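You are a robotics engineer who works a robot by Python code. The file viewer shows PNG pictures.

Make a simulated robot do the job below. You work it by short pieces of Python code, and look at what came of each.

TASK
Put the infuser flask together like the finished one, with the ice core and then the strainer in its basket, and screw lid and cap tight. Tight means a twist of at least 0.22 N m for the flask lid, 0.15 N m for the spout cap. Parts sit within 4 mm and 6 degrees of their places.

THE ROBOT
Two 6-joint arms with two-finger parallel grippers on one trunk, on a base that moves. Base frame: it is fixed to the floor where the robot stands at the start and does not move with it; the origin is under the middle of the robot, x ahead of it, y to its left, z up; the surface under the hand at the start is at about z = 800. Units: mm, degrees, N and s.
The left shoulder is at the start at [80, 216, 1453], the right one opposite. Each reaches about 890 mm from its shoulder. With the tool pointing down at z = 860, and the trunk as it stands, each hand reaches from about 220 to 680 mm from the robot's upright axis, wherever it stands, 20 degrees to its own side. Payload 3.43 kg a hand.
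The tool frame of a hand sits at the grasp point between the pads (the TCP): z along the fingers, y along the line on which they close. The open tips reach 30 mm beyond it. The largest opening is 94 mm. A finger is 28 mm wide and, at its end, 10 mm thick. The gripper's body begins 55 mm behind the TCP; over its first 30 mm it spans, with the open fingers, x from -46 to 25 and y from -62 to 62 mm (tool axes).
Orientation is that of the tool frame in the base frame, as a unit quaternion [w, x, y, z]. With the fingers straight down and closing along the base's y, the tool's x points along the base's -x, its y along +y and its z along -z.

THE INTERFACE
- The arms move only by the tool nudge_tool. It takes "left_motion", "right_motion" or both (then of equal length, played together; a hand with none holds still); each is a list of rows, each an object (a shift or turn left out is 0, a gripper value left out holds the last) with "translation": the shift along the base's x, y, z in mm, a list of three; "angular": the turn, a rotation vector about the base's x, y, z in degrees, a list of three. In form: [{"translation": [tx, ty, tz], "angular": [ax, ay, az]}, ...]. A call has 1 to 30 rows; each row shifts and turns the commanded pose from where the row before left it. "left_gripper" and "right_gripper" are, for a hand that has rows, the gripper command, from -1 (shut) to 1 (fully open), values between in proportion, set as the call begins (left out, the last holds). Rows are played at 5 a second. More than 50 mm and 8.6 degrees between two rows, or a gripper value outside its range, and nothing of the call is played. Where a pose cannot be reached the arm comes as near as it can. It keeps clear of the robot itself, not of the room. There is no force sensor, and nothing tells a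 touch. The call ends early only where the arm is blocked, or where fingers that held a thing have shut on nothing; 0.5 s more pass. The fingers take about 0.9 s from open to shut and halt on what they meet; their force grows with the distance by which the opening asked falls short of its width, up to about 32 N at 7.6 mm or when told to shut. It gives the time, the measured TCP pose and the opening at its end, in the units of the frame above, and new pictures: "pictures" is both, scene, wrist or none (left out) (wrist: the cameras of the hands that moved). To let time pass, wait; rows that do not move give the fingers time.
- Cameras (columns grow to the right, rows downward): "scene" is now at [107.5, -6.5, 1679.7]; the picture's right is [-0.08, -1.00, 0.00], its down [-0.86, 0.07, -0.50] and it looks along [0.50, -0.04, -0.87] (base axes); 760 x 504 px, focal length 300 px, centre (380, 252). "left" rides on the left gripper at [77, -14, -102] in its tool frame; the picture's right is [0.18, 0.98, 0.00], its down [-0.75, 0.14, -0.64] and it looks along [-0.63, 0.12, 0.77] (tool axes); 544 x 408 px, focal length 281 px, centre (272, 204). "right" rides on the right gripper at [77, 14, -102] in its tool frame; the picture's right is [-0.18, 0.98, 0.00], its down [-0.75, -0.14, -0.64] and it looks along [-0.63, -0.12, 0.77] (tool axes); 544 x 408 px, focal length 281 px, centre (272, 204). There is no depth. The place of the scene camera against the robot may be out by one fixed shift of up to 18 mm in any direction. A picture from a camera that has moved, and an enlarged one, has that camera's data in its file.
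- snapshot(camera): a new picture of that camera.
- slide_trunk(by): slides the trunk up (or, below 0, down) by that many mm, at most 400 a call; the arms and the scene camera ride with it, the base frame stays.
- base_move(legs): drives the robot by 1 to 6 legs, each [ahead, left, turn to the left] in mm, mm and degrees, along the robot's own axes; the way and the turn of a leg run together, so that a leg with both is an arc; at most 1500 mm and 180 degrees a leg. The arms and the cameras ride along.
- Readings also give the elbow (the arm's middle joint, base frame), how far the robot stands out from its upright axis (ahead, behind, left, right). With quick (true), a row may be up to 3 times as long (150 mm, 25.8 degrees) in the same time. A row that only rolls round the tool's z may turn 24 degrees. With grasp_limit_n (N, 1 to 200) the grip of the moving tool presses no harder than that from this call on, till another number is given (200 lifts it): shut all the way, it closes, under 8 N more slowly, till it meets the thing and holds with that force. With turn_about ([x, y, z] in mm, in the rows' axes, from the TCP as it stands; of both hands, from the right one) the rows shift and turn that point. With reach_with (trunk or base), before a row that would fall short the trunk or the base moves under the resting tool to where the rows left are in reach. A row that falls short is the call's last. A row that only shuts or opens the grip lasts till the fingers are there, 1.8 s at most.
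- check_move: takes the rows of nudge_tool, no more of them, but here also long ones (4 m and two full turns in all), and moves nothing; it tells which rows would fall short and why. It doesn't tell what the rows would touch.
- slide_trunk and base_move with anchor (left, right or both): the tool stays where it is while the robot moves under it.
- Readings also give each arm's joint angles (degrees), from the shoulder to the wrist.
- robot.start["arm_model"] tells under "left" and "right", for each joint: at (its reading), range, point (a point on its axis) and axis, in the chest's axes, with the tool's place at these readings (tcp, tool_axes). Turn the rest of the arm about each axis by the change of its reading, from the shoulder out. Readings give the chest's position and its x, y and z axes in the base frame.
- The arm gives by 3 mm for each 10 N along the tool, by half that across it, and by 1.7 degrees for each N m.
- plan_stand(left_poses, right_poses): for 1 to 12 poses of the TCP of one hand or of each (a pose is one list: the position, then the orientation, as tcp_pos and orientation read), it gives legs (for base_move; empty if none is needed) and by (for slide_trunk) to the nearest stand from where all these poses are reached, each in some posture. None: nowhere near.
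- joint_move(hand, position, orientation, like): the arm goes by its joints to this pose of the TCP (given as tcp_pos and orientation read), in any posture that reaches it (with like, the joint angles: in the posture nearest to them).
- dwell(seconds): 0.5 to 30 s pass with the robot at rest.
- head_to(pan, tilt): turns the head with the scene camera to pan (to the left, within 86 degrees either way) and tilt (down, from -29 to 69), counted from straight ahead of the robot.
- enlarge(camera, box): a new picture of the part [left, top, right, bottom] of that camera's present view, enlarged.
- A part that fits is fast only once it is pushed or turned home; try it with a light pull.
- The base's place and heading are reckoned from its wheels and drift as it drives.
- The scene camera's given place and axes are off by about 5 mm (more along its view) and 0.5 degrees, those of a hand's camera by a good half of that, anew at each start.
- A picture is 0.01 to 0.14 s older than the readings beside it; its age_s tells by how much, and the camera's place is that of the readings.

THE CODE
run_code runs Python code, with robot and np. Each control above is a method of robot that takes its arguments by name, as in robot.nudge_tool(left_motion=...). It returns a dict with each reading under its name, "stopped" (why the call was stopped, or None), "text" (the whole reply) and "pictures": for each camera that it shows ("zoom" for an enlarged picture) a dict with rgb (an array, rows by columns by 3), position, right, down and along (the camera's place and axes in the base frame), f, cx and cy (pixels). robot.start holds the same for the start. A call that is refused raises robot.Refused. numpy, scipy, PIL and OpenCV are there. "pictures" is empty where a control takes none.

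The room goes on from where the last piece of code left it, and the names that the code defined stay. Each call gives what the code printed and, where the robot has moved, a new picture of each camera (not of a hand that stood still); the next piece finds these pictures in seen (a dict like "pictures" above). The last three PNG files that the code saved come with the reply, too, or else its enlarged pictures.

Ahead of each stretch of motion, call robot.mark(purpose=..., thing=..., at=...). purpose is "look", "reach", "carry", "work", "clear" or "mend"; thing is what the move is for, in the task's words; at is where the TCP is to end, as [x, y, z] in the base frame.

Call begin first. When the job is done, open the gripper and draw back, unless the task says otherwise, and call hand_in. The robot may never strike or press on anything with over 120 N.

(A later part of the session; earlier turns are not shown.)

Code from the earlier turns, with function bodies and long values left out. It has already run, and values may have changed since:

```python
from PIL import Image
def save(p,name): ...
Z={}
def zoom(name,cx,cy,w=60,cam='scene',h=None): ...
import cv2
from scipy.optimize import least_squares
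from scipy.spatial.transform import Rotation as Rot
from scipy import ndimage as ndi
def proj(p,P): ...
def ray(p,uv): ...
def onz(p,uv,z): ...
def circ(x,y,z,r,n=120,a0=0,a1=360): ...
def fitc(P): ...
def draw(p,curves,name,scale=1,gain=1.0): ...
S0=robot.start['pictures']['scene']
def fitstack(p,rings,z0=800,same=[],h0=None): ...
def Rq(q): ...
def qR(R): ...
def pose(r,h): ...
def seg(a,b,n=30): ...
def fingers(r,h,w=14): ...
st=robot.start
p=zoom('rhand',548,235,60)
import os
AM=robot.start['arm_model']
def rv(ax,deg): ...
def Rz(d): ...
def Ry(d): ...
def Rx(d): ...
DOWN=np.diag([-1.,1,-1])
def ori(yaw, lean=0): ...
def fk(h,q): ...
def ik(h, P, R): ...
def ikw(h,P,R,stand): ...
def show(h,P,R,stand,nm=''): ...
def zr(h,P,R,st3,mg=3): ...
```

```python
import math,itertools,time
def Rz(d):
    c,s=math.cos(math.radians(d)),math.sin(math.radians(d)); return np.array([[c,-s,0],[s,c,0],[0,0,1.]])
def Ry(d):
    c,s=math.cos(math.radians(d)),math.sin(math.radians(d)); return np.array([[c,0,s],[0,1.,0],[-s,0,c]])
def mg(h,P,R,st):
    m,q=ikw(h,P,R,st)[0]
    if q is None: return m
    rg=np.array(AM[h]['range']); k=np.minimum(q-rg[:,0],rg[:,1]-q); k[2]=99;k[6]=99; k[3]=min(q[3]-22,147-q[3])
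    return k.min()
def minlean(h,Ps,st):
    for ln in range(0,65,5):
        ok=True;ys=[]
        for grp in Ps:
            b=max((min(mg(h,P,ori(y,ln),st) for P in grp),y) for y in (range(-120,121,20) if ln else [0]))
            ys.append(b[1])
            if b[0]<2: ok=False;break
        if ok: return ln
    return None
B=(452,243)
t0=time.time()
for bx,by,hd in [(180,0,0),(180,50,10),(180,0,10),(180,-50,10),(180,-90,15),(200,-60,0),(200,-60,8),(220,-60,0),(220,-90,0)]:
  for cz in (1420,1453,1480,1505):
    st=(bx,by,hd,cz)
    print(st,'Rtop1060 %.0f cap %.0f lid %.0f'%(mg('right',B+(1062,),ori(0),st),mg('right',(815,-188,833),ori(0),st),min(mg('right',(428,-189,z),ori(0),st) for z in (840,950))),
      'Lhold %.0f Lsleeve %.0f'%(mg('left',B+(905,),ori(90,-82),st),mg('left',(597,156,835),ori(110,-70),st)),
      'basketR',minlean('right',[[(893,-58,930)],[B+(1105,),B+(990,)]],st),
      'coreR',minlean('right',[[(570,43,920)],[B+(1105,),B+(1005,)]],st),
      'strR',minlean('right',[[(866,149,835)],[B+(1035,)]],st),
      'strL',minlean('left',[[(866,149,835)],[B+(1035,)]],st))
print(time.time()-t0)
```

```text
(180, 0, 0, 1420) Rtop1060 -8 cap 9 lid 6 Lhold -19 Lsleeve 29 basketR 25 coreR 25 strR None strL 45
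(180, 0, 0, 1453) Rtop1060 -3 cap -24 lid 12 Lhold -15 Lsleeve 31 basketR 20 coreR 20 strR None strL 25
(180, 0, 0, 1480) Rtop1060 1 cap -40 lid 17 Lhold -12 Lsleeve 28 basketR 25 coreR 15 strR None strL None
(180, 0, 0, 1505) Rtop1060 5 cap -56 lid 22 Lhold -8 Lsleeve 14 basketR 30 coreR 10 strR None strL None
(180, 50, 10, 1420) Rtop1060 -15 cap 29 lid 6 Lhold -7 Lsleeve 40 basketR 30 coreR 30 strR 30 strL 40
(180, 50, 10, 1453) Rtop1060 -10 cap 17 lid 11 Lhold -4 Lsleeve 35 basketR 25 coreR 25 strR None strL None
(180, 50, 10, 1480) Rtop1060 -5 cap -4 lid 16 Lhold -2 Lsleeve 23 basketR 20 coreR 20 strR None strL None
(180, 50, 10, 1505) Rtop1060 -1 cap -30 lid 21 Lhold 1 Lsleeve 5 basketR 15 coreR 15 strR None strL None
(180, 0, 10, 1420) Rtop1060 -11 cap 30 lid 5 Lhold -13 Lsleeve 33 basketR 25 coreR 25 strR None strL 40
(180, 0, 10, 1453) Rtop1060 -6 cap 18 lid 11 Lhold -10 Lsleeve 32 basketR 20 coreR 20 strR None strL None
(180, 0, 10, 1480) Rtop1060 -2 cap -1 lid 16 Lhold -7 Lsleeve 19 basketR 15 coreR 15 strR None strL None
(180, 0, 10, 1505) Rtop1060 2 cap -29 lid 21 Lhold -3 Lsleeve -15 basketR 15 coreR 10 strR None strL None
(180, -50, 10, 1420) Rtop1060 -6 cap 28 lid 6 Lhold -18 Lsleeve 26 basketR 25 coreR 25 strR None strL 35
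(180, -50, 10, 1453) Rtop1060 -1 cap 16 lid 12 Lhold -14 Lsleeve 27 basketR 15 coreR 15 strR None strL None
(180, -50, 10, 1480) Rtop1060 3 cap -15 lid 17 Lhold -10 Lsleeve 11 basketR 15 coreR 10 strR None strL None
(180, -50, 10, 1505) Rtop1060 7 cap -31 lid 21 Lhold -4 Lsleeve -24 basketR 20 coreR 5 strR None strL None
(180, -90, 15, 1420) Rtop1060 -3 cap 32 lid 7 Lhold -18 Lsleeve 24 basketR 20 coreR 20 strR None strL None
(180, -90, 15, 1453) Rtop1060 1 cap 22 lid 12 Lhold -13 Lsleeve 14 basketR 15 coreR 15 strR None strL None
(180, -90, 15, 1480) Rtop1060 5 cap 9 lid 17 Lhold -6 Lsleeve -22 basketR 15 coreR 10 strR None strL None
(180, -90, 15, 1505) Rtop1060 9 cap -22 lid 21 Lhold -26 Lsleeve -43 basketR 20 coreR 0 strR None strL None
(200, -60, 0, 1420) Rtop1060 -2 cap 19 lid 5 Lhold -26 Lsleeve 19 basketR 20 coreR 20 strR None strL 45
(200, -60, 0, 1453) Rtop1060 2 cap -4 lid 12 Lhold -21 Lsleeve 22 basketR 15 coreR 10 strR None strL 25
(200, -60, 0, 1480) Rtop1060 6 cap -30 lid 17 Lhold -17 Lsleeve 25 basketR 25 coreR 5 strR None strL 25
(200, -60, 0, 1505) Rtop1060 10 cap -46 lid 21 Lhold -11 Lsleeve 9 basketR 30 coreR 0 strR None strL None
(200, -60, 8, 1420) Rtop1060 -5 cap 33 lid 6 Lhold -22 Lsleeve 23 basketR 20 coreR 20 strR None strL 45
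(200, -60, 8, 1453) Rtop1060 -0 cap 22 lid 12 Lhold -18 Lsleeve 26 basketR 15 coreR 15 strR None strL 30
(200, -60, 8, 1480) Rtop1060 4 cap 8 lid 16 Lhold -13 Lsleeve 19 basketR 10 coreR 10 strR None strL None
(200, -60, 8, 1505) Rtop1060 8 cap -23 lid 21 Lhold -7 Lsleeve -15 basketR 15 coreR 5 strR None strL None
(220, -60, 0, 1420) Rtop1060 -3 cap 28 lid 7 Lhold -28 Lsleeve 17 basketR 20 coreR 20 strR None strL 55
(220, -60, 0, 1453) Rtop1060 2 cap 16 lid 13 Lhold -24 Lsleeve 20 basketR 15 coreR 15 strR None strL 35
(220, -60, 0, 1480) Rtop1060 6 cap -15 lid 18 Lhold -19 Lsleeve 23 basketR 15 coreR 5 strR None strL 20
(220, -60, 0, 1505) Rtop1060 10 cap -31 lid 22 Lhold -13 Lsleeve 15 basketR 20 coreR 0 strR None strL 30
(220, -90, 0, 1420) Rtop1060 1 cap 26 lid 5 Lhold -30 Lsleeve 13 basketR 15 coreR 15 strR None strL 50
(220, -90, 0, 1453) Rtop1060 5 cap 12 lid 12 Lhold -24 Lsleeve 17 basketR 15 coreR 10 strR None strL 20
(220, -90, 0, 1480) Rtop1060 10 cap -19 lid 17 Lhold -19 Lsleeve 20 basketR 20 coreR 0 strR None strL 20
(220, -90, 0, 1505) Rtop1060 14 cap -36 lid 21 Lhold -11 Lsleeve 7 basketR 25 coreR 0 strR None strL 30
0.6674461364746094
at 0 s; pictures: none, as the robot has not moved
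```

```python
def side(head,dip): return ori(head+180,-(90-dip))   # fingers point along heading, dip below horizontal, camera on top
for bx,by,hd in [(180,0,0),(180,-50,10),(180,-90,15),(200,-60,8),(200,-90,5),(220,-90,0),(200,-60,0)]:
  for cz in (1453,1480,1505):
    st=(bx,by,hd,cz)
    print(st)
    for dip in (5,15,25):
        print('    dip',dip,[(hh,round(mg('left',B+(900,),side(hh,dip),st)),round(mg('left',B+(845,),side(hh,dip),st)),round(mg('left',B+(1015,),side(hh,dip),st))) for hh in (-90,-75,-60,-45,-30,-15)])
```

```text
6, 2), (-30, 20, 25, 12), (-15, 27, 27, 18)]
(180, 0, 0, 1480)
    dip 5 [(-90, -12, -17, -23), (-75, -7, 2, -16), (-60, -2, 5, -9), (-45, 4, 9, -2), (-30, 9, 13, 4), (-15, 14, 14, 10)]
    dip 15 [(-90, -9, 0, -21), (-75, -4, 4, -14), (-60, 2, 8, -7), (-45, 8, 14, 1), (-30, 15, 19, 8), (-15, 18, 18, 16)]
    dip 25 [(-90, -6, 2, -19), (-75, 0, 7, -12), (-60, 6, 13, -4), (-45, 14, 19, 4), (-30, 22, 27, 14), (-15, 27, 27, 21)]
(180, 0, 0, 1505)
    dip 5 [(-90, -7, -39, -22), (-75, -4, -25, -15), (-60, 1, 3, -8), (-45, 6, 12, -1), (-30, 11, 16, 5), (-15, 14, 14, 10)]
    dip 15 [(-90, -6, 7, -19), (-75, -1, 8, -13), (-60, 4, 12, -5), (-45, 11, 16, 2), (-30, 17, 22, 10), (-15, 18, 18, 17)]
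    dip 25 [(-90, -3, 7, -17), (-75, 3, 11, -10), (-60, 9, 16, -2), (-45, 16, 22, 6), (-30, 24, 29, 15), (-15, 27, 27, 23)]
(180, -50, 10, 1453)
    dip 5 [(-90, -14, -19, -24), (-75, -8, 0, -15), (-60, -1, 4, -6), (-45, 7, 11, 3), (-30, 17, 19, 14), (-15, 28, 29, 27)]
    dip 15 [(-90, -12, -2, -23), (-75, -5, 2, -14), (-60, 2, 8, -6), (-45, 11, 15, 4), (-30, 21, 24, 16), (-15, 34, 36, 27)]
    dip 25 [(-90, -9, -1, -22), (-75, -3, 4, -13), (-60, 5, 11, -4), (-45, 15, 20, 6), (-30, 26, 30, 18), (-15, 34, 38, 20)]
(180, -50, 10, 1480)
    dip 5 [(-90, -9, -43, -22), (-75, -5, -25, -14), (-60, 1, 8, -6), (-45, 9, 13, 4), (-30, 18, 20, 14), (-15, 29, 29, 27)]
    dip 15 [(-90, -8, 3, -21), (-75, -2, 6, -13), (-60, 5, 11, -4), (-45, 13, 18, 6), (-30, 23, 26, 17), (-15, 35, 37, 30)]
    dip 25 [(-90, -5, 4, -19), (-75, 1, 8, -11), (-60, 8, 15, -2), (-45, 17, 22, 8), (-30, 28, 32, 20), (-15, 36, 41, 26)]
(180, -50, 10, 1505)
    dip 5 [(-90, -17, -64, -21), (-75, 0, -47, -13), (-60, 4, -29, -5), (-45, 10, 0, 4), (-30, 19, 17, 15), (-15, 29, 24, 27)]
    dip 15 [(-90, -3, -32, -19), (-75, 1, -6, -11), (-60, 7, 15, -3), (-45, 15, 20, 7), (-30, 24, 28, 18), (-15, 36, 38, 32)]
    dip 25 [(-90, -1, 10, -17), (-75, 4, 13, -9), (-60, 11, 18, 0), (-45, 19, 25, 10), (-30, 30, 34, 22), (-15, 38, 44, 30)]
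(180, -90, 15, 1453)
    dip 5 [(-90, -12, -42, -25), (-75, -8, -22, -16), (-60, -1, 6, -7), (-45, 8, 12, 4), (-30, 18, 20, 15), (-15, 31, 31, 30)]
    dip 15 [(-90, -11, 2, -24), (-75, -5, 3, -15), (-60, 2, 8, -6), (-45, 11, 16, 5), (-30, 22, 25, 17), (-15, 36, 38, 30)]
    dip 25 [(-90, -9, 0, -22), (-75, -3, 5, -14), (-60, 5, 11, -5), (-45, 14, 20, 5), (-30, 26, 30, 17), (-15, 40, 44, 24)]
(180, -90, 15, 1480)
    dip 5 [(-90, -19, -64, -23), (-75, -3, -45, -15), (-60, 2, -24, -6), (-45, 9, 10, 4), (-30, 19, 22, 16), (-15, 31, 31, 30)]
    dip 15 [(-90, -6, -32, -22), (-75, -2, -2, -13), (-60, 5, 12, -4), (-45, 13, 18, 6), (-30, 24, 27, 18), (-15, 37, 39, 33)]
    dip 25 [(-90, -5, 7, -20), (-75, 0, 9, -12), (-60, 8, 15, -3), (-45, 17, 22, 7), (-30, 28, 33, 19), (-15, 42, 46, 29)]
(180, -90, 15, 1505)
    dip 5 [(-90, -39, -85, -21), (-75, -19, -67, -13), (-60, 5, -47, -5), (-45, 11, -27, 5), (-30, 20, 5, 16), (-15, 31, 19, 30)]
    dip 15 [(-90, 1, -53, -19), (-75, 2, -34, -12), (-60, 8, -7, -3), (-45, 15, 19, 7), (-30, 25, 29, 19), (-15, 38, 37, 34)]
    dip 25 [(-90, 0, -20, -17), (-75, 4, 13, -10), (-60, 11, 19, -1), (-45, 19, 25, 9), (-30, 30, 35, 21), (-15, 44, 47, 34)]
(200, -60, 8, 1453)
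    dip 5 [(-90, -17, -15, -28), (-75, -12, -3, -21), (-60, -6, 0, -13), (-45, 1, 5, -4), (-30, 8, 12, 4), (-15, 17, 19, 14)]
    dip 15 [(-90, -15, -6, -27), (-75, -10, -2, -20), (-60, -3, 3, -12), (-45, 4, 9, -3), (-30, 13, 17, 6), (-15, 23, 26, 17)]
    dip 25 [(-90, -13, -4, -26), (-75, -7, 1, -18), (-60, 0, 6, -10), (-45, 8, 14, -1), (-30, 18, 22, 9), (-15, 29, 33, 20)]
(200, -60, 8, 1480)
    dip 5 [(-90, -12, -39, -27), (-75, -9, -23, -19), (-60, -4, 6, -12), (-45, 3, 9, -4), (-30, 10, 14, 5), (-15, 18, 20, 14)]
    dip 15 [(-90, -11, 2, -25), (-75, -6, 3, -18), (-60, 0, 7, -10), (-45, 7, 12, -2), (-30, 15, 19, 8), (-15, 24, 27, 18)]
    dip 25 [(-90, -9, 1, -23), (-75, -3, 5, -16), (-60, 3, 10, -8), (-45, 11, 17, 1), (-30, 20, 25, 11), (-15, 31, 35, 23)]
(200, -60, 8, 1505)
    dip 5 [(-90, -3, -61, -25), (-75, -4, -45, -18), (-60, -1, -29, -11), (-45, 5, -2, -3), (-30, 11, 16, 6), (-15, 19, 22, 15)]
    dip 15 [(-90, -6, -27, -23), (-75, -3, 0, -16), (-60, 2, 11, -8), (-45, 9, 16, 0), (-30, 16, 21, 9), (-15, 25, 29, 20)]
    dip 25 [(-90, -5, 7, -21), (-75, 0, 10, -14), (-60, 6, 14, -6), (-45, 13, 20, 3), (-30, 22, 27, 13), (-15, 33, 36, 25)]
(200, -90, 5, 1453)
    dip 5 [(-90, -19, -26, -32), (-75, -15, -2, -25), (-60, -10, -2, -17), (-45, -3, 2, -9), (-30, 4, 8, 0), (-15, 13, 15, 9)]
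    dip 15 [(-90, -18, -6, -31), (-75, -13, -4, -24), (-60, -7, 0, -16), (-45, 0, 6, -8), (-30, 8, 13, 1), (-15, 17, 21, 11)]
    dip 25 [(-90, -16, -6, -30), (-75, -10, -2, -23), (-60, -4, 3, -15), (-45, 4, 10, -6), (-30, 12, 18, 3), (-15, 23, 26, 14)]
(200, -90, 5, 1480)
    dip 5 [(-90, -12, -49, -31), (-75, -11, -34, -24), (-60, -7, -17, -16), (-45, -1, 7, -8), (-30, 6, 11, 1), (-15, 14, 17, 10)]
    dip 15 [(-90, -13, -16, -29), (-75, -9, 2, -22), (-60, -4, 5, -14), (-45, 3, 9, -6), (-30, 10, 15, 3), (-15, 19, 22, 13)]
    dip 25 [(-90, -11, 0, -27), (-75, -7, 3, -20), (-60, -1, 7, -13), (-45, 6, 13, -4), (-30, 15, 20, 5), (-15, 25, 26, 16)]
(200, -90, 5, 1505)
    dip 5 [(-90, -24, -71, -28), (-75, -4, -56, -22), (-60, -3, -40, -15), (-45, 2, -23, -7), (-30, 8, 7, 1), (-15, 15, 19, 10)]
    dip 15 [(-90, -7, -38, -26), (-75, -5, -23, -20), (-60, -1, 8, -13), (-45, 5, 13, -5), (-30, 12, 18, 4), (-15, 21, 22, 14)]
    dip 25 [(-90, -7, 8, -24), (-75, -3, 8, -18), (-60, 3, 11, -10), (-45, 9, 16, -2), (-30, 17, 23, 7), (-15, 26, 26, 18)]
(220, -90, 0, 1453)
    dip 5 [(-90, -24, -19, -38), (-75, -20, -7, -31), (-60, -16, -7, -24), (-45, -10, -3, -17), (-30, -4, 1, -10), (-15, 2, 2, -4)]
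    dip 15 [(-90, -22, -10, -37), (-75, -18, -8, -30), (-60, -13, -5, -23), (-45, -7, -1, -16), (-30, -1, 5, -9), (-15, 4, 4, -1)]
    dip 25 [(-90, -19, -10, -35), (-75, -15, -6, -29), (-60, -10, -2, -22), (-45, -3, 3, -14), (-30, 3, 9, -7), (-15, 8, 8, 2)]
(220, -90, 0, 1480)
    dip 5 [(-90, -17, -43, -36), (-75, -15, -30, -30), (-60, -12, -16, -23), (-45, -7, 2, -16), (-30, -2, 5, -9), (-15, 2, 2, -3)]
    dip 15 [(-90, -17, 0, -34), (-75, -14, -2, -28), (-60, -9, 0, -21), (-45, -4, 3, -14), (-30, 2, 8, -7), (-15, 4, 4, 0)]
    dip 25 [(-90, -15, -4, -32), (-75, -11, -1, -26), (-60, -6, 2, -19), (-45, 0, 7, -12), (-30, 6, 13, -5), (-15, 8, 8, 4)]
(220, -90, 0, 1505)
    dip 5 [(-90, -17, -64, -33), (-75, -8, -52, -28), (-60, -7, -38, -22), (-45, -4, -24, -15), (-30, 1, 4, -8), (-15, 2, 2, -2)]
    dip 15 [(-90, -11, -31, -31), (-75, -9, -19, -26), (-60, -6, 7, -19), (-45, -1, 8, -13), (-30, 4, 12, -6), (-15, 4, 4, 2)]
    dip 25 [(-90, -10, 4, -29), (-75, -7, 4, -23), (-60, -3, 7, -17), (-45, 3, 11, -10), (-30, 9, 15, -2), (-15, 8, 8, 6)]
(200, -60, 0, 1453)
    dip 5 [(-90, -21, -6, -33), (-75, -17, -7, -26), (-60, -12, -4, -19), (-45, -6, 0, -12), (-30, 0, 5, -5), (-15, 6, 7, 1)]
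    dip 15 [(-90, -19, -9, -32), (-75, -14, -6, -25), (-60, -9, -2, -18), (-45, -2, 3, -11), (-30, 4, 9, -3), (-15, 9, 9, 5)]
    dip 25 [(-90, -16, -7, -30), (-75, -11, -3, -24), (-60, -5, 2, -16), (-45, 2, 8, -9), (-30, 9, 14, -1), (-15, 14, 14, 9)]
(200, -60, 0, 1480)
    dip 5 [(-90, -16, -34, -32), (-75, -13, -20, -25), (-60, -9, 2, -18), (-45, -3, 4, -11), (-30, 2, 8, -4), (-15, 7, 7, 2)]
    dip 15 [(-90, -15, -2, -30), (-75, -11, -1, -23), (-60, -6, 2, -16), (-45, 0, 7, -9), (-30, 7, 12, -2), (-15, 9, 9, 6)]
    dip 25 [(-90, -12, -2, -28), (-75, -8, 1, -21), (-60, -2, 6, -14), (-45, 4, 11, -7), (-30, 12, 17, 2), (-15, 14, 14, 11)]
(200, -60, 0, 1505)
    dip 5 [(-90, -8, -56, -29), (-75, -8, -43, -23), (-60, -5, -28, -17), (-45, -1, -5, -10), (-30, 4, 12, -3), (-15, 7, 7, 3)]
    dip 15 [(-90, -10, -23, -27), (-75, -7, 5, -21), (-60, -2, 8, -15), (-45, 3, 11, -8), (-30, 9, 15, 0), (-15, 9, 9, 7)]
    dip 25 [(-90, -8, 4, -25), (-75, -4, 6, -19), (-60, 1, 10, -12), (-45, 7, 14, -4), (-30, 14, 20, 4), (-15, 14, 14, 13)]
at 0 s; pictures: none, as the robot has not moved
```

```python
CMD={h:pose(robot.start,h) for h in ('left','right')}
def longrows(P0,R0,wps):
    rows=[]
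    for P,R in wps:
        rows.append({'translation':(np.array(P,float)-P0).tolist(),'angular':np.degrees(Rot.from_matrix(R@R0.T).as_rotvec()).tolist()}); P0,R0=np.array(P,float),R
    return rows
def hyp(h,wps,st):
    bx,by,hd,cz=st; Bm=Rz(hd)
    w=[(Bm.T@(np.array(P,float)-[bx,by,cz])+[0,0,1453.3],Bm.T@R) for P,R in wps]
    r=robot.check_move(**{h+'_motion':longrows(*CMD[h],w)}); print(st,h,r['text'][:700])
    for P,R in wps: print('    ',P,[(round(m),None if q is None else q.round(0).tolist()) for m,q in ikw(h,P,R,st)[:1]])
for st in [(200,-70,9,1453),(185,-80,14,1453)]:
    hyp('left',[((570,250,900),side(-70,25)),((597,156,840),side(-70,25)),((560,180,1010),side(-45,25)),(B+(1012,),side(-30,25)),(B+(848,),side(-30,25)),(B+(900,),side(-30,8))],st)
print(robot.plan_stand(right_poses=[[893,-58,933,0,0,1,0],[815,-188,833,0,0,1,0]],left_poses=[[866,149,838,0,0,1,0]])['text'])
```

```text
(200, -70, 9, 1453) left left hand would fall short: row 1, 3, 4, 5, 6 (row 1: joint 5 at its end (1 is at the shoulder); short by 138.0 mm and 99.0 degrees; the last pose is in reach with the trunk moved by -750.0 mm; with reach_with the robot looks for a place from which the rows are in reach)
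     (570, 250, 900) [(8, [37.0, 6.0, 0.0, 70.0, 58.0, -107.0, 66.0])]
     (597, 156, 840) [(26, [22.0, 5.0, 0.0, 60.0, 63.0, -89.0, 63.0])]
     (560, 180, 1010) [(26, [31.0, -18.0, 0.0, 115.0, 65.0, -89.0, 98.0])]
     (452, 243, 1012) [(9, [67.0, -27.0, 0.0, 121.0, 65.0, -106.0, 87.0])]
     (452, 243, 848) [(22, [67.0, -20.0, 0.0, 85.0, 61.0, -93.0, 61.0])]
     (452, 243, 900) [(10, [72.0, -18.0, 0.0, 83.0, 73.0, -105.0, 61.0])]
(185, -80, 14, 1453) left left hand would fall short: row 1, 4, 5, 6 (row 1: joint 5 at its end (1 is at the shoulder); short by 131.0 mm and 95.0 degrees; the last pose is in reach with the trunk moved by 50.0 mm; with reach_with the robot looks for a place from which the rows are in reach)
     (570, 250, 900) [(12, [29.0, 11.0, 0.0, 63.0, 59.0, -103.0, 66.0])]
     (597, 156, 840) [(29, [15.0, 11.0, 0.0, 52.0, 64.0, -86.0, 62.0])]
     (560, 180, 1010) [(29, [23.0, -13.0, 0.0, 111.0, 64.0, -86.0, 100.0])]
     (452, 243, 1012) [(17, [53.0, -24.0, 0.0, 119.0, 65.0, -98.0, 92.0])]
     (452, 243, 848) [(29, [53.0, -17.0, 0.0, 84.0, 65.0, -86.0, 66.0])]
     (452, 243, 900) [(18, [57.0, -16.0, 0.0, 82.0, 78.0, -97.0, 64.0])]
legs: [[225.0, 0.0, 0.0]]
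by: -200.0
at 0 s; pictures: scene
```

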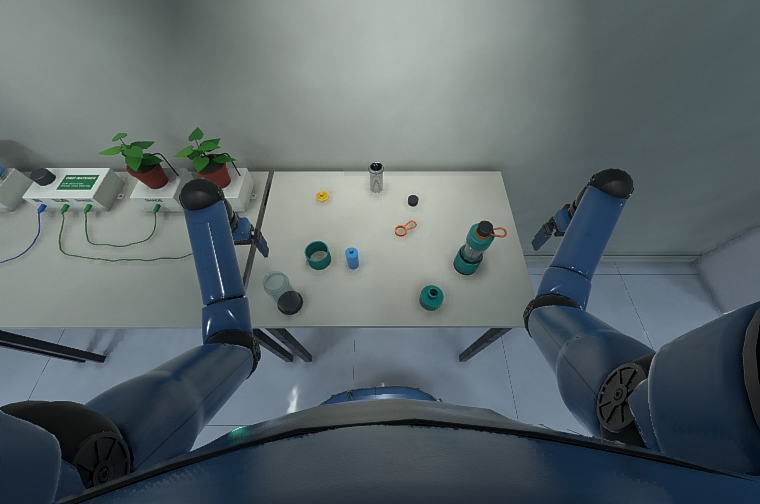

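```python
def hyp(h,wps,st,v=False):
    bx,by,hd,cz=st; Bm=Rz(hd)
    w=[(Bm.T@(np.array(P,float)-[bx,by,cz])+[0,0,1453.3],Bm.T@R) for P,R in wps]
    r=robot.check_move(**{h+'_motion':longrows(*CMD[h],w)}); print(st,h,r['text'][:700])
    if v:
      for P,R in wps: print('    ',P,[(round(m),None if q is None else q.round(0).tolist()) for m,q in ikw(h,P,R,st)[:1]])
for st in [(200,-70,9,1453),(185,-80,14,1453),(200,-70,9,1480),(185,-80,14,1480)]:
    hyp('left',[((650,270,980),ori(80,0)),((600,230,920),ori(115,-30)),((597,156,840),side(-65,25)),((560,180,1010),side(-45,25)),(B+(1012,),side(-30,25)),(B+(848,),side(-30,25)),(B+(900,),side(-30,8)),((380,285,900),side(-30,8))],st)
for st in [(200,-70,9,1453),(185,-80,14,1453),(195,-90,12,1453),(195,-90,12,1505)]:
    hyp('right',[((893,-58,933),ori(30)),((893,-58,1000),ori(30)),(B+(1000,),ori(30)),(B+(1062,),ori(30)),(B+(1105,),ori(30)),((570,43,920),ori(30)),((815,-188,833),ori(30)),((428,-189,838),ori(30))],st,True)
```

```text
(200, -70, 9, 1453) left left hand would fall short: row 4, 5, 6, 7, 8 (row 4: the arm would meet the robot's body; short by 4.0 mm and 0.0 degrees; another posture of the arm reaches the last pose; with reach_with the robot looks for a place from which the rows are in reach)
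(185, -80, 14, 1453) left left hand would fall short: row 5, 6, 7, 8 (row 5: the arm would meet the robot's body; short by 85.0 mm and 10.0 degrees; another posture of the arm reaches the last pose; with reach_with the robot looks for a place from which the rows are in reach)
(200, -70, 9, 1480) left left hand would fall short: row 5, 6, 7, 8 (row 5: the arm would meet the robot's body; short by 127.0 mm and 15.0 degrees; another posture of the arm reaches the last pose; with reach_with the robot looks for a place from which the rows are in reach)
(185, -80, 14, 1480) left left hand would fall short: row 5, 6, 7, 8 (row 5: the arm would meet the robot's body; short by 85.0 mm and 10.0 degrees; another posture of the arm reaches the last pose; with reach_with the robot looks for a place from which the rows are in reach)
(200, -70, 9, 1453) right right hand would fall short: row 1, 3, 4, 5, 6 (row 1: the arm is stretched; short by 15.0 mm and 1.0 degrees; another posture of the arm reaches the last pose; with reach_with the robot looks for a place from which the rows are in reach)
     (893, -58, 933) [(-24, None)]
     (893, -58, 1000) [(26, [-11.0, 50.0, 0.0, 39.0, -0.0, -89.0, -10.0])]
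     (452, 243, 1000) [(10, [-66.0, 30.0, 0.0, 74.0, -0.0, -105.0, 45.0])]
     (452, 243, 1062) [(1, [-66.0, 33.0, 0.0, 82.0, -0.0, -114.0, 45.0])]
     (452, 243, 1105) [(-6, [-66.0, 35.0, 0.0, 85.0, -0.0, -121.0, 45.0])]
     (570, 43, 920) [(14, [-42.0, 8.0, 0.0, 93.0, -0.0, -101.0, 21.0])]
     (815, -188, 833) [(40, [-0.0, 30.0, 0.0, 45.0, -0.0, -75.0, -21.0])]
     (428, -189, 838) [(33, [-26.0, -33.0, 0.0, 114.0, -0.0, -81.0, 5.0])]
(185, -80, 14, 1453) right right hand would fall short: row 1, 3, 4, 5, 6 (row 1: the arm is stretched; short by 12.0 mm and 0.0 degrees; another posture of the arm reaches the last pose; with reach_with the robot looks for a place from which the rows are in reach)
     (893, -58, 933) [(-22, None)]
     (893, -58, 1000) [(26, [-6.0, 49.0, 0.0, 40.0, -0.0, -89.0, -10.0])]
     (452, 243, 1000) [(10, [-61.0, 30.0, 0.0, 75.0, -0.0, -105.0, 45.0])]
     (452, 243, 1062) [(0, [-61.0, 33.0, 0.0, 82.0, -0.0, -115.0, 45.0])]
     (452, 243, 1105) [(-6, [-61.0, 35.0, 0.0, 86.0, -0.0, -121.0, 45.0])]
     (570, 43, 920) [(14, [-37.0, 8.0, 0.0, 94.0, -0.0, -101.0, 21.0])]
     (815, -188, 833) [(40, [5.0, 29.0, 0.0, 46.0, -0.0, -75.0, -21.0])]
     (428, -189, 838) [(33, [-22.0, -33.0, 0.0, 114.0, -0.0, -81.0, 6.0])]
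(195, -90, 12, 1453) right right hand would fall short: row 1, 3, 4, 5, 6 (row 1: the arm is stretched; short by 16.0 mm and 1.0 degrees; another posture of the arm reaches the last pose; with reach_with the robot looks for a place from which the rows are in reach)
     (893, -58, 933) [(-24, None)]
     (893, -58, 1000) [(26, [-9.0, 50.0, 0.0, 39.0, -0.0, -89.0, -9.0])]
     (452, 243, 1000) [(12, [-64.0, 33.0, 0.0, 71.0, -0.0, -103.0, 46.0])]
     (452, 243, 1062) [(2, [-64.0, 35.0, 0.0, 78.0, -0.0, -113.0, 46.0])]
     (452, 243, 1105) [(-4, [-64.0, 37.0, 0.0, 82.0, -0.0, -119.0, 46.0])]
     (570, 43, 920) [(14, [-40.0, 9.0, 0.0, 92.0, -0.0, -101.0, 22.0])]
     (815, -188, 833) [(40, [1.0, 29.0, 0.0, 46.0, -0.0, -75.0, -19.0])]
     (428, -189, 838) [(33, [-29.0, -32.0, 0.0, 114.0, -0.0, -81.0, 11.0])]
(195, -90, 12, 1505) right right hand would fall short: row 1, 2, 3, 4, 5, 6, 7 (row 1: the arm is stretched; short by 57.0 mm and 2.0 degrees; another posture of the arm reaches the last pose; with reach_with the robot looks for a place from which the rows are in reach)
     (893, -58, 933) [(-49, None)]
     (893, -58, 1000) [(-17, None)]
     (452, 243, 1000) [(21, [-64.0, 32.0, 0.0, 62.0, -0.0, -94.0, 46.0])]
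     (452, 243, 1062) [(10, [-64.0, 33.0, 0.0, 72.0, -0.0, -105.0, 46.0])]
     (452, 243, 1105) [(3, [-64.0, 34.0, 0.0, 77.0, -0.0, -112.0, 46.0])]
     (570, 43, 920) [(23, [-40.0, 9.0, 0.0, 82.0, -0.0, -92.0, 22.0])]
     (815, -188, 833) [(-19, None)]
     (428, -189, 838) [(36, [-29.0, -30.0, 0.0, 102.0, -0.0, -73.0, 11.0])]
at 0 s; pictures: scene
```

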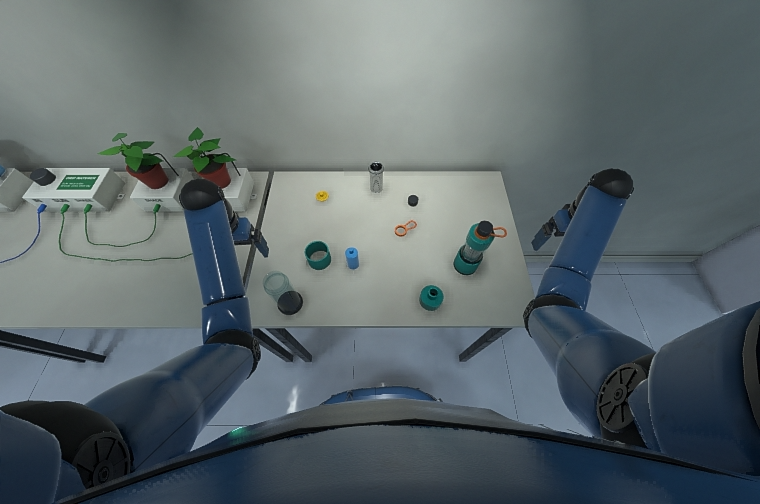

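```python
def elb(h,q):
    rad=364.3*math.sin(math.radians(q[1]+5.85)); return 79.6+rad*math.cos(math.radians(q[0])),215.7+rad*math.sin(math.radians(q[0]))
def mg(h,P,R,st,roll=False):
    m,q=ikw(h,P,R,st)[0]
    if q is None: return m
    rg=np.array(AM[h]['range']); k=np.minimum(q-rg[:,0],rg[:,1]-q); k[2]=99; k[3]=min(q[3]-22,147-q[3])
    if not roll: k[6]=99
    ex,ey=elb(h,q)
    if ex<190: k[2]=(ey-188)/2
    return k.min()
res=[]
for bx in range(100,201,10):
  for by in range(-160,-39,15):
    for hd in range(15,46,5):
        s3=(bx,by,hd)
        a=dict(b1105=mg('right',B+(1108,),ori(0),s3+(1507,))*3,core=mg('right',(570,43,1108),ori(0),s3+(1507,))+20,strL=mg('left',B+(1028,),ori(0),s3+(1507,))*2)
        best=None
        for cz in (1465,1480,1495,1507):
            st=s3+(cz,)
            b=dict(top=mg('right',B+(1062,),ori(0),st)*2,cap=mg('right',(815,-188,833),ori(0),st)/2,lid=mg('right',(428,-189,838),ori(0),st))
            hh=max((mg('left',B+(895,),side(hh,8),st,True),hh) for hh in range(-70,11,10)); b['hold']=hh[0]
            sc=min(list(a.values())+list(b.values()))
            if best is None or sc>best[0]: best=(round(sc,1),st,hh[1],{k:round(v) for k,v in {**a,**b}.items()})
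        res.append(best)
res.sort(key=lambda t:-t[0])
for r_ in res[:20]: print(r_)
for cz in (1385,1400):
    st=(0,0,0,cz)
    print(cz,[(hh,round(mg('left',(597,156,842),side(hh,25),st,True))) for hh in (-90,-80,-75)],[(hh,round(mg('left',B+(1015,),side(hh,25),st,True)),round(mg('left',B+(850,),side(hh,25),st,True))) for hh in (-80,-70,-60,-50,-40)])
```

```text
(np.float64(9.2), (130, -160, 35, 1465), -30, {'b1105': 12, 'core': 11, 'strL': 9, 'top': 9, 'cap': 10, 'lid': 25, 'hold': 29})
(np.float64(8.8), (140, -160, 35, 1480), -30, {'b1105': 11, 'core': 11, 'strL': 9, 'top': 13, 'cap': 9, 'lid': 29, 'hold': 25})
(np.float64(8.5), (150, -160, 35, 1480), -30, {'b1105': 10, 'core': 11, 'strL': 8, 'top': 13, 'cap': 11, 'lid': 33, 'hold': 26})
(np.float64(7.7), (160, -160, 35, 1495), -20, {'b1105': 9, 'core': 10, 'strL': 8, 'top': 17, 'cap': 10, 'lid': 33, 'hold': 25})
(np.float64(7.6), (140, -160, 30, 1465), -30, {'b1105': 19, 'core': 12, 'strL': 8, 'top': 14, 'cap': 8, 'lid': 34, 'hold': 29})
(np.float64(7.1), (140, -145, 30, 1465), -30, {'b1105': 13, 'core': 12, 'strL': 7, 'top': 10, 'cap': 9, 'lid': 31, 'hold': 25})
(np.float64(7.0), (170, -160, 35, 1507), -20, {'b1105': 9, 'core': 10, 'strL': 7, 'top': 20, 'cap': 10, 'lid': 33, 'hold': 26})
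(np.float64(6.9), (150, -160, 30, 1465), -30, {'b1105': 18, 'core': 12, 'strL': 7, 'top': 13, 'cap': 11, 'lid': 35, 'hold': 29})
(np.float64(6.8), (120, -160, 35, 1465), -30, {'b1105': 13, 'core': 12, 'strL': 11, 'top': 10, 'cap': 7, 'lid': 21, 'hold': 28})
(np.float64(6.5), (130, -130, 30, 1465), -40, {'b1105': 8, 'core': 11, 'strL': 7, 'top': 7, 'cap': 7, 'lid': 22, 'hold': 26})
(np.float64(6.4), (130, -145, 35, 1480), -30, {'b1105': 6, 'core': 11, 'strL': 7, 'top': 10, 'cap': 7, 'lid': 19, 'hold': 27})
(np.float64(6.4), (150, -145, 30, 1480), -30, {'b1105': 12, 'core': 11, 'strL': 6, 'top': 14, 'cap': 8, 'lid': 35, 'hold': 28})
(np.float64(6.4), (180, -160, 35, 1465), -30, {'b1105': 8, 'core': 10, 'strL': 6, 'top': 7, 'cap': 18, 'lid': 30, 'hold': 27})
(np.float64(6.3), (160, -160, 30, 1465), -30, {'b1105': 17, 'core': 12, 'strL': 6, 'top': 12, 'cap': 13, 'lid': 35, 'hold': 28})
(np.float64(6.0), (130, -145, 30, 1465), -30, {'b1105': 14, 'core': 12, 'strL': 8, 'top': 10, 'cap': 6, 'lid': 27, 'hold': 26})
(np.float64(6.0), (140, -130, 30, 1480), -40, {'b1105': 7, 'core': 11, 'strL': 7, 'top': 10, 'cap': 6, 'lid': 25, 'hold': 25})
(np.float64(6.0), (150, -130, 30, 1480), -40, {'b1105': 6, 'core': 10, 'strL': 6, 'top': 10, 'cap': 9, 'lid': 30, 'hold': 24})
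(np.float64(5.8), (160, -145, 30, 1495), -30, {'b1105': 11, 'core': 11, 'strL': 6, 'top': 18, 'cap': 7, 'lid': 35, 'hold': 28})
(np.float64(5.8), (190, -160, 35, 1507), -20, {'b1105': 8, 'core': 9, 'strL': 6, 'top': 19, 'cap': 14, 'lid': 32, 'hold': 26})
(np.float64(5.7), (120, -160, 40, 1480), -20, {'b1105': 6, 'core': 11, 'strL': 14, 'top': 10, 'cap': 7, 'lid': 11, 'hold': 21})
1385 [(-90, -31), (-80, 6), (-75, 17)] [(-80, -2, 11), (-70, 5, 17), (-60, 13, 22), (-50, 13, 13), (-40, 4, 4)]
1400 [(-90, -41), (-80, -18), (-75, 8)] [(-80, -1, 12), (-70, 6, 19), (-60, 14, 23), (-50, 12, 14), (-40, 3, 6)]
at 0 s; pictures: none, as the robot has not moved
```

```python
def zoom(name,cx,cy,w=60,cam='scene',h=None,sv=False):
    if h is None: h=w*(504/760 if cam=='scene' else 408/544)
    r=robot.enlarge(camera=cam,box=[cx-w/2,cy-h/2,cx+w/2,cy+h/2]); p=r['pictures']['zoom']; p['cam']=cam; p['rest']=REST[0]; Z[name]=p
    if sv: save(p,name+'.png')
    return p
REST=[0]
for k in Z: Z[k]['cam']='right' if k in('finR','rf') else 'left' if k=='lf' else 'scene'; Z[k]['rest']=0
def enh(a,g=0.6): return (255*(a/255.)**g).astype(np.uint8)
def tile(names,out,g=0.7,cols=2):
    ims=[enh(Z[n]['rgb'],g) if isinstance(n,str) else n for n in names]
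    H=max(i.shape[0] for i in ims); W=max(i.shape[1] for i in ims)
    ims=[np.pad(i,((0,H-i.shape[0]),(0,W-i.shape[1]),(0,0))) for i in ims]
    while len(ims)%cols: ims.append(np.zeros_like(ims[0]))
    save(np.vstack([np.hstack(ims[i:i+cols]) for i in range(0,len(ims),cols)]),out)
zoom('Lt1',165,155,112,'left');zoom('Lt2',362,185,112,'left');zoom('Rt1',182,188,112,'right');zoom('Rt2',378,155,112,'right')
tile(['Lt1','Lt2','Rt1','Rt2'],'a.png')
zoom('Ls1',143,275,128,'left');zoom('Ls2',412,298,128,'left');zoom('Rs1',132,303,128,'right');zoom('Rs2',400,278,128,'right')
tile(['Ls1','Ls2','Rs1','Rs2'],'b.png')
zoom('sleeveL',86,113,152,'left'); zoom('bottleL',140,57,152,'left'); zoom('capR',496,246,96,'right'); zoom('basketL',48,268,96,'left')
tile(['sleeveL','bottleL','capR','basketL'],'c.png')
```

```text
at 0 s; pictures: a.png, b.png, c.png
```

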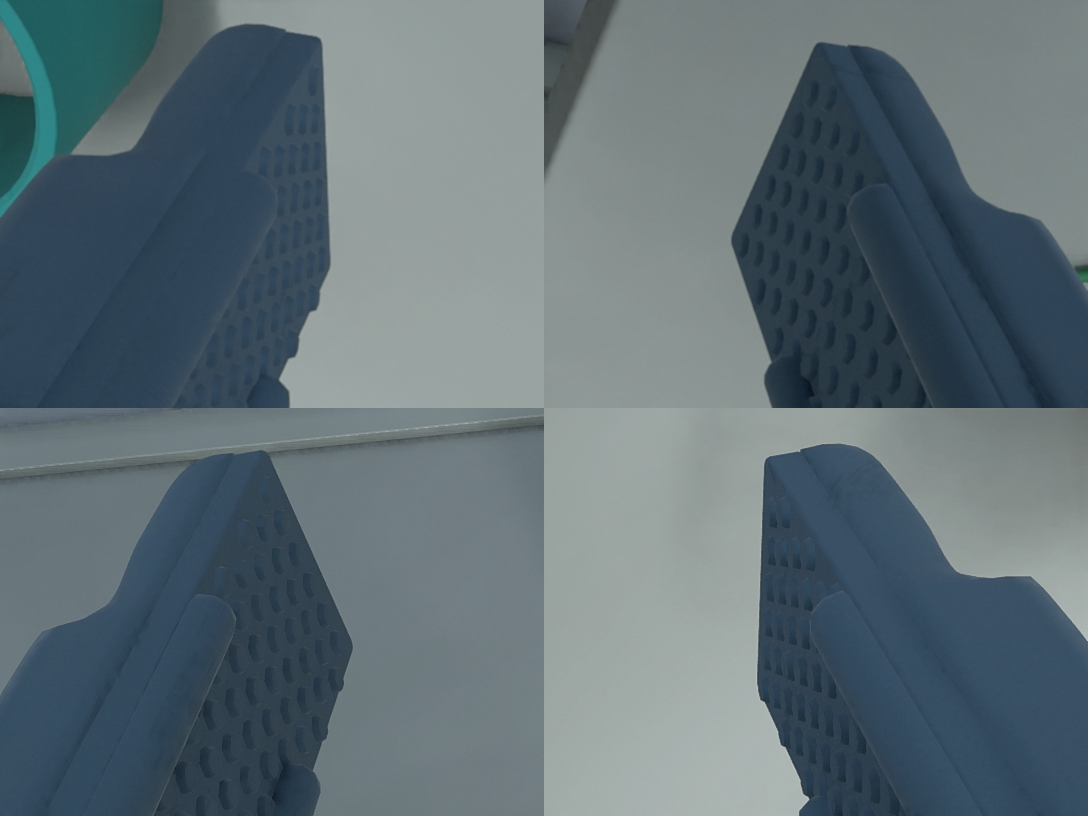

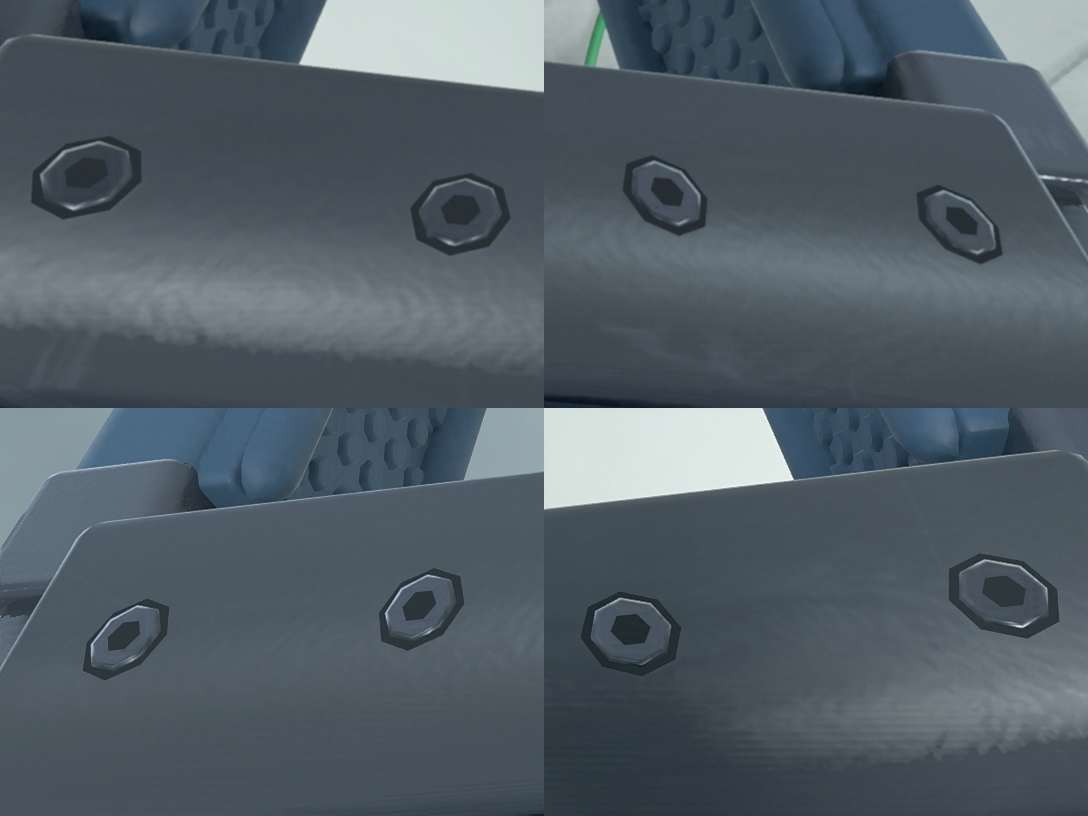

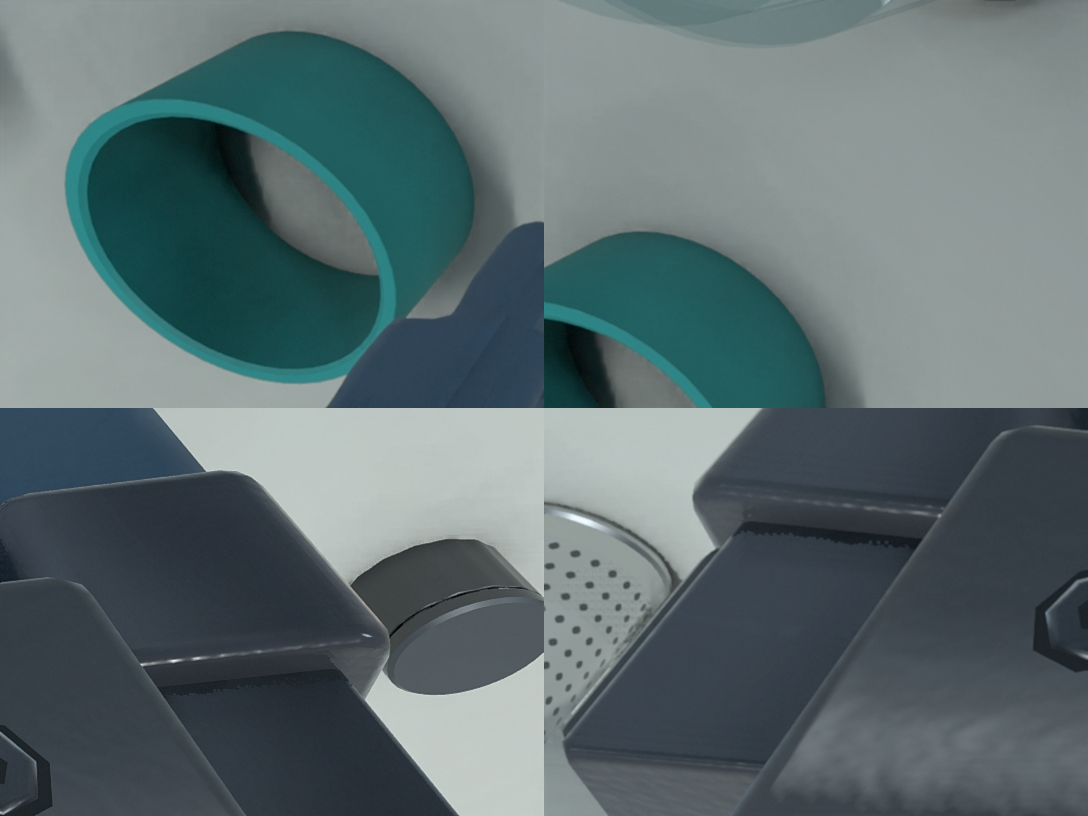

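```python
src='''
PAR={};PRI={}
def par(n,v,s):
    PAR[n]=np.atleast_1d(np.array(v,float)).copy(); PRI[n]=(PAR[n].copy(),np.broadcast_to(np.array(s,float),PAR[n].shape).copy())
def rvm(v): return cv2.Rodrigues(np.radians(np.array(v,float)))[0]
def orth(M):
    u,_,v=np.linalg.svd(M); return u@v
MNT={'right':(np.array([76.7,14,-102.]),orth(np.array([[-.1833,.9831,0],[-.7538,-.1406,-.6419],[-.631,-.1177,.7668]]).T)),
     'left':(np.array([76.7,-14,-102.]),orth(np.array([[.1833,.9831,0],[-.7538,.1406,-.6419],[-.631,.1177,.7668]]).T))}
STAND={}
def rep(p):
    if 'M' not in p: p['M']=orth(np.stack([p['right'],p['down'],p['along']],1))
    c,M=p['position'],p['M']; k='n_%s_%d'%(p['cam'],p['rest'])
    if k in PAR: e=PAR[k]; c=c+e[:3]; M=rvm(e[3:])@M
    s=p.get('stand')
    if s: e=PAR[s]; o=STAND[s]; Q=Rz(e[2]); c=Q@(c-o)+o+[e[0],e[1],0]; M=Q@M
    return c,M
def cam(p):
    c,M=rep(p); e=PAR['c_'+p['cam']]; c=c+M@e[:3]; M=M@rvm(e[3:6])
    return dict(position=c,right=M[:,0],down=M[:,1],along=M[:,2],f=p['f']*(1+e[6]/100),cx=p['cx'],cy=p['cy'],rgb=p['rgb'])
def toolof(p):
    c,M=rep(p); t,A=MNT[p['cam']]; R=M@A.T; return c-R@t,R
FR={}
def frame(o,p):
    if o in FR: return FR[o](p)
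    return np.array([PAR[o][0],PAR[o][1],PAR['zt'][0]]),np.eye(3)
def val(s):
    if isinstance(s,str): return PAR[s][0]
    return s() if callable(s) else s
def ringpts(o,h,D,p,a):
    O,R=frame(o,p); r=val(D)/2
    return O+np.stack([r*np.cos(a),r*np.sin(a),np.full(len(a),val(h))],-1)@R.T
OBS=[]
def resid(ob):
    p=ob['p']; c=cam(p); uv=ob['uv']
    if ob['k']=='pt':
        P,R=toolof(ob.get('tp',p)); return (proj(c,P+np.array(ob['fn']())@R.T)-uv).ravel()
    O,R=frame(ob['o'],p); d=ray(c,uv)@R; C=(c['position']-O)@R
    if ob['k']=='ring':
        X=C+d*((val(ob['h'])-C[2])/d[:,2:3]); a=np.arctan2(X[:,1],X[:,0])
        for it in range(2):
            q=proj(c,ringpts(ob['o'],ob['h'],ob['D'],p,a)); t=(proj(c,ringpts(ob['o'],ob['h'],ob['D'],p,a+1e-3))-q)/1e-3; e=uv-q
            n2=(t*t).sum(1); a=a+np.clip((e*t).sum(1)/n2,-.1,.1)
        return (e[:,0]*t[:,1]-e[:,1]*t[:,0])/np.sqrt(n2)
    if ob['k']=='sil':
        n=np.hypot(d[:,0],d[:,1]); dist=abs(C[0]*d[:,1]-C[1]*d[:,0])/n; L=abs(C[0]*d[:,0]+C[1]*d[:,1])/n**2
        return (dist-val(ob['D'])/2)/L*c['f']
def add(k,p,uv,sig=1.5,**kw):
    if isinstance(p,str): kw['pn']=p; p=Z[p]
    n='n_%s_%d'%(p['cam'],p['rest'])
    if n not in PAR: par(n,np.zeros(6),[.4]*3+[.06]*3)
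    ob=dict(k=k,p=p,uv=np.array(uv,float),sig=sig,**kw); OBS.append(ob); return ob
class Spy(dict):
    def __getitem__(s,k): s.seen.add(k); return dict.__getitem__(s,k)
COV={}
def solve(it=6,verbose=False):
    global PAR
    names=list(PAR); ix={}; n=0
    for k in names: ix[k]=np.arange(n,n+len(PAR[k])); n+=len(PAR[k])
    P0=PAR; PAR=Spy(P0)
    for ob in OBS: PAR.seen=set(); resid(ob); ob['dep']=list(PAR.seen)
    PAR=P0
    for i in range(it):
        H=np.zeros((n,n)); g=np.zeros(n)
        for k in names: v,s=PRI[k]; H[ix[k],ix[k]]+=1/s**2; g[ix[k]]+=(PAR[k]-v)/s**2
        for ob in OBS:
            r=resid(ob)/ob['sig']; cols=np.concatenate([ix[k] for k in ob['dep']]); x=np.concatenate([PAR[k] for k in ob['dep']])
            if ob.get('Jd')!=ob['dep'] or abs(x-ob['Jx']).max()>0.7:
                J=[]
                for k in ob['dep']:
                    for j in range(len(PAR[k])):
                        PAR[k][j]+=1e-3; J.append((resid(ob)-r*ob['sig'])/1e-3); PAR[k][j]-=1e-3
                ob['J']=np.array(J).T; ob['Jd']=ob['dep']; ob['Jx']=x
            J=ob['J']/ob['sig']; w=np.ones(len(r)) if i<2 else 1/(1+(r*ob['sig']/2.5)**2)
            H[np.ix_(cols,cols)]+=J.T@(w[:,None]*J); g[cols]+=J.T@(w*r)
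        dx=-np.linalg.solve(H,g)
        for k in names: PAR[k]+=dx[ix[k]]
    C=np.linalg.inv(H)
    for k in names: COV[k]=np.sqrt(np.diag(C)[ix[k]])
    COV['_C']=C; COV['_ix']=ix
    for ob in OBS:
        m=np.median(abs(resid(ob)))
        if verbose or m>1.5: print('  res',ob.get('pn'),ob['k'],ob.get('o'),ob.get('h') if not callable(ob.get('h')) else 'f',ob.get('D') if not callable(ob.get('D')) else 'f',round(m,2))
def rp(*ks):
    for k in ks: print(k,PAR[k].round(2),'+-',COV[k].round(2))
def curve(o,spec,p,n=72):
    c=cam(p); O,R=frame(o,p); C=(c['position']-O)@R; az=np.arctan2(C[1],C[0])
    if spec[0]=='ring':
        _,h,D,arc=spec[:4]; lim=np.arccos(min(val(D)/2/np.hypot(C[0],C[1]),1))
        a0,a1=dict(all=(-np.pi,np.pi),near=(-lim*.95,lim*.95),far=(lim*1.05,2*np.pi-lim*1.05))[arc] if isinstance(arc,str) else np.radians(arc)
        a=az+np.linspace(a0,a1,max(8,int(n*(a1-a0)/6.28)))
        q=proj(c,ringpts(o,h,D,p,a)); t=proj(c,ringpts(o,h,D,p,a+1e-3))-q
    else:
        _,(h0,h1),D=spec[:3]; r=val(D)/2; lim=np.arccos(min(r/np.hypot(C[0],C[1]),1)); X=[]
        for s in (spec[3] if len(spec)>3 else (-1,1)): X+=[[r*np.cos(az+s*lim),r*np.sin(az+s*lim),h] for h in np.linspace(val(h0),val(h1),12)]
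        X=O+np.array(X)@R.T; q=proj(c,X); t=proj(c,X+R[:,2]*.01)-q
    t/=np.linalg.norm(t,axis=1,keepdims=True); return q,np.stack([t[:,1],-t[:,0]],1)
def grad(p,s=1.2):
    if p.get('gs')!=s:
        im=np.sqrt(p['rgb'].astype(np.float32)+8)*16; p['g']=[ndi.gaussian_filter(im,(s,s,0),order=o) for o in ((0,1,0),(1,0,0))]; p['gs']=s
    return p['g']
def gat(p,Q,N):
    gx,gy=grad(p); mx=(Q[...,0]-.5).astype(np.float32); my=(Q[...,1]-.5).astype(np.float32)
    a=cv2.remap(gx,mx,my,cv2.INTER_CUBIC); b=cv2.remap(gy,mx,my,cv2.INTER_CUBIC)
    return np.linalg.norm(a*N[...,0:1]+b*N[...,1:2],axis=-1)
def snap(pn,o,specs,coarse=0,k=4,thr=1.2,mask=None,sig=0.6):
    p=Z[pn]; OBS[:]=[ob for ob in OBS if not(ob['p'] is p and ob.get('o')==o)]
    cs=[curve(o,s,p) for s in specs]; sh=np.zeros(2); H,W=p['rgb'].shape[:2]
    if coarse:
        Q=np.vstack([c[0] for c in cs]); N=np.vstack([c[1] for c in cs]); g=np.arange(-coarse,coarse+1,2 if coarse>20 else 1); S=np.stack(np.meshgrid(g,g),-1).reshape(-1,2)
        sc=np.minimum(gat(p,Q[None]+S[:,None],N[None]),8).sum(1); sh=S[sc.argmax()].astype(float)
    ts=np.arange(-k,k+.01,.25)
    for s,(q,nn) in zip(specs,cs):
        q=q+sh; G=gat(p,q[:,None]+ts[None,:,None]*nn[:,None],nn[:,None]); j=G.argmax(1); uv=q+ts[j][:,None]*nn
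        ok=(G.max(1)>thr)&(j>0)&(j<len(ts)-1)&(uv[:,0]>4)&(uv[:,0]<W-4)&(uv[:,1]>4)&(uv[:,1]<H-4)
        if mask: ok&=np.array([bool(mask(*u)) for u in uv])
        if ok.sum()>=3: add(s[0],pn,uv[ok],sig=sig*max(1,np.sqrt(ok.sum()/3)),o=o,h=s[1] if s[0]=='ring' else None,D=s[2])
    return sh
def over(pn,items=(),g=0.7):
    p=Z[pn]; im=np.ascontiguousarray(enh(p['rgb'],g))
    def dot(q,col,r):
        if np.all(abs(q)<5000): cv2.circle(im,(int((q[0]-.5)*16),int((q[1]-.5)*16)),r,col,-1,cv2.LINE_AA,4)
    for ob in OBS:
        if ob['p'] is p:
            for q in ob['uv'].reshape(-1,2): dot(q,(255,255,0),24)
    for o,specs in items:
        for s in specs:
            for q in curve(o,s,p,100)[0]: dot(q,(255,0,0),12)
    return im
'''
exec(src)
par('c_scene',np.zeros(7),[10,10,12,.5,.5,.5,.02]); 
for h in ('left','right'): par('c_'+h,np.zeros(7),[2,2,3,.3,.3,.3,.02])
par('zt',800,5)
par('tipw',13.5,1);par('tipz',29,1.5);par('tipy',47.5,.7);par('scx',24,3);par('scz',-62,5);par('scy1',35,5);par('scy2',18,5)
tipf=lambda s:(lambda:[[val('tipw'),s*val('tipy'),val('tipz')],[-val('tipw'),s*val('tipy'),val('tipz')]])
scf=lambda s:(lambda:[[val('scx'),s*val(k),val('scz')] for k in (('scy1','scy2') if s<0 else ('scy2','scy1'))])
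add('pt','Lt1',[(322,37),(331,268)],fn=tipf(-1));add('pt','Lt2',[(274,41),(187,239)],fn=tipf(1))
add('pt','Rt1',[(267,42),(354,238)],fn=tipf(-1));add('pt','Rt2',[(221,49),(213,282)],fn=tipf(1))
add('pt','Ls1',[(86,173),(461,210)],fn=scf(-1),sig=1);add('pt','Ls2',[(123,192),(417,221)],fn=scf(1),sig=1)
add('pt','Rs1',[(124,227),(419,197)],fn=scf(-1),sig=1);add('pt','Rs2',[(87,221),(460,183)],fn=scf(1),sig=1)
solve(verbose=True); rp('c_left','c_right','tipw','tipz','tipy','scx','scz','scy1','scy2')
```

```text
res Lt1 pt None None None 0.24
  res Lt2 pt None None None 0.43
  res Rt1 pt None None None 0.66
  res Rt2 pt None None None 0.68
  res Ls1 pt None None None 0.26
  res Ls2 pt None None None 0.14
  res Rs1 pt None None None 0.11
  res Rs2 pt None None None 0.07
c_left [ 0.86 -0.58  0.41 -0.06  0.29  0.46  0.  ] +- [0.26 0.81 1.5  0.19 0.1  0.05 0.02]
c_right [-0.88 -1.69  0.44  0.08 -0.16 -0.21 -0.  ] +- [0.26 0.81 1.5  0.19 0.1  0.05 0.02]
tipw [13.66] +- [0.16]
tipz [28.3] +- [1.22]
tipy [47.52] +- [0.51]
scx [24.38] +- [0.65]
scz [-65.18] +- [1.26]
scy1 [39.18] +- [0.59]
scy2 [21.51] +- [0.32]
at 0 s; pictures: none, as the robot has not moved
```

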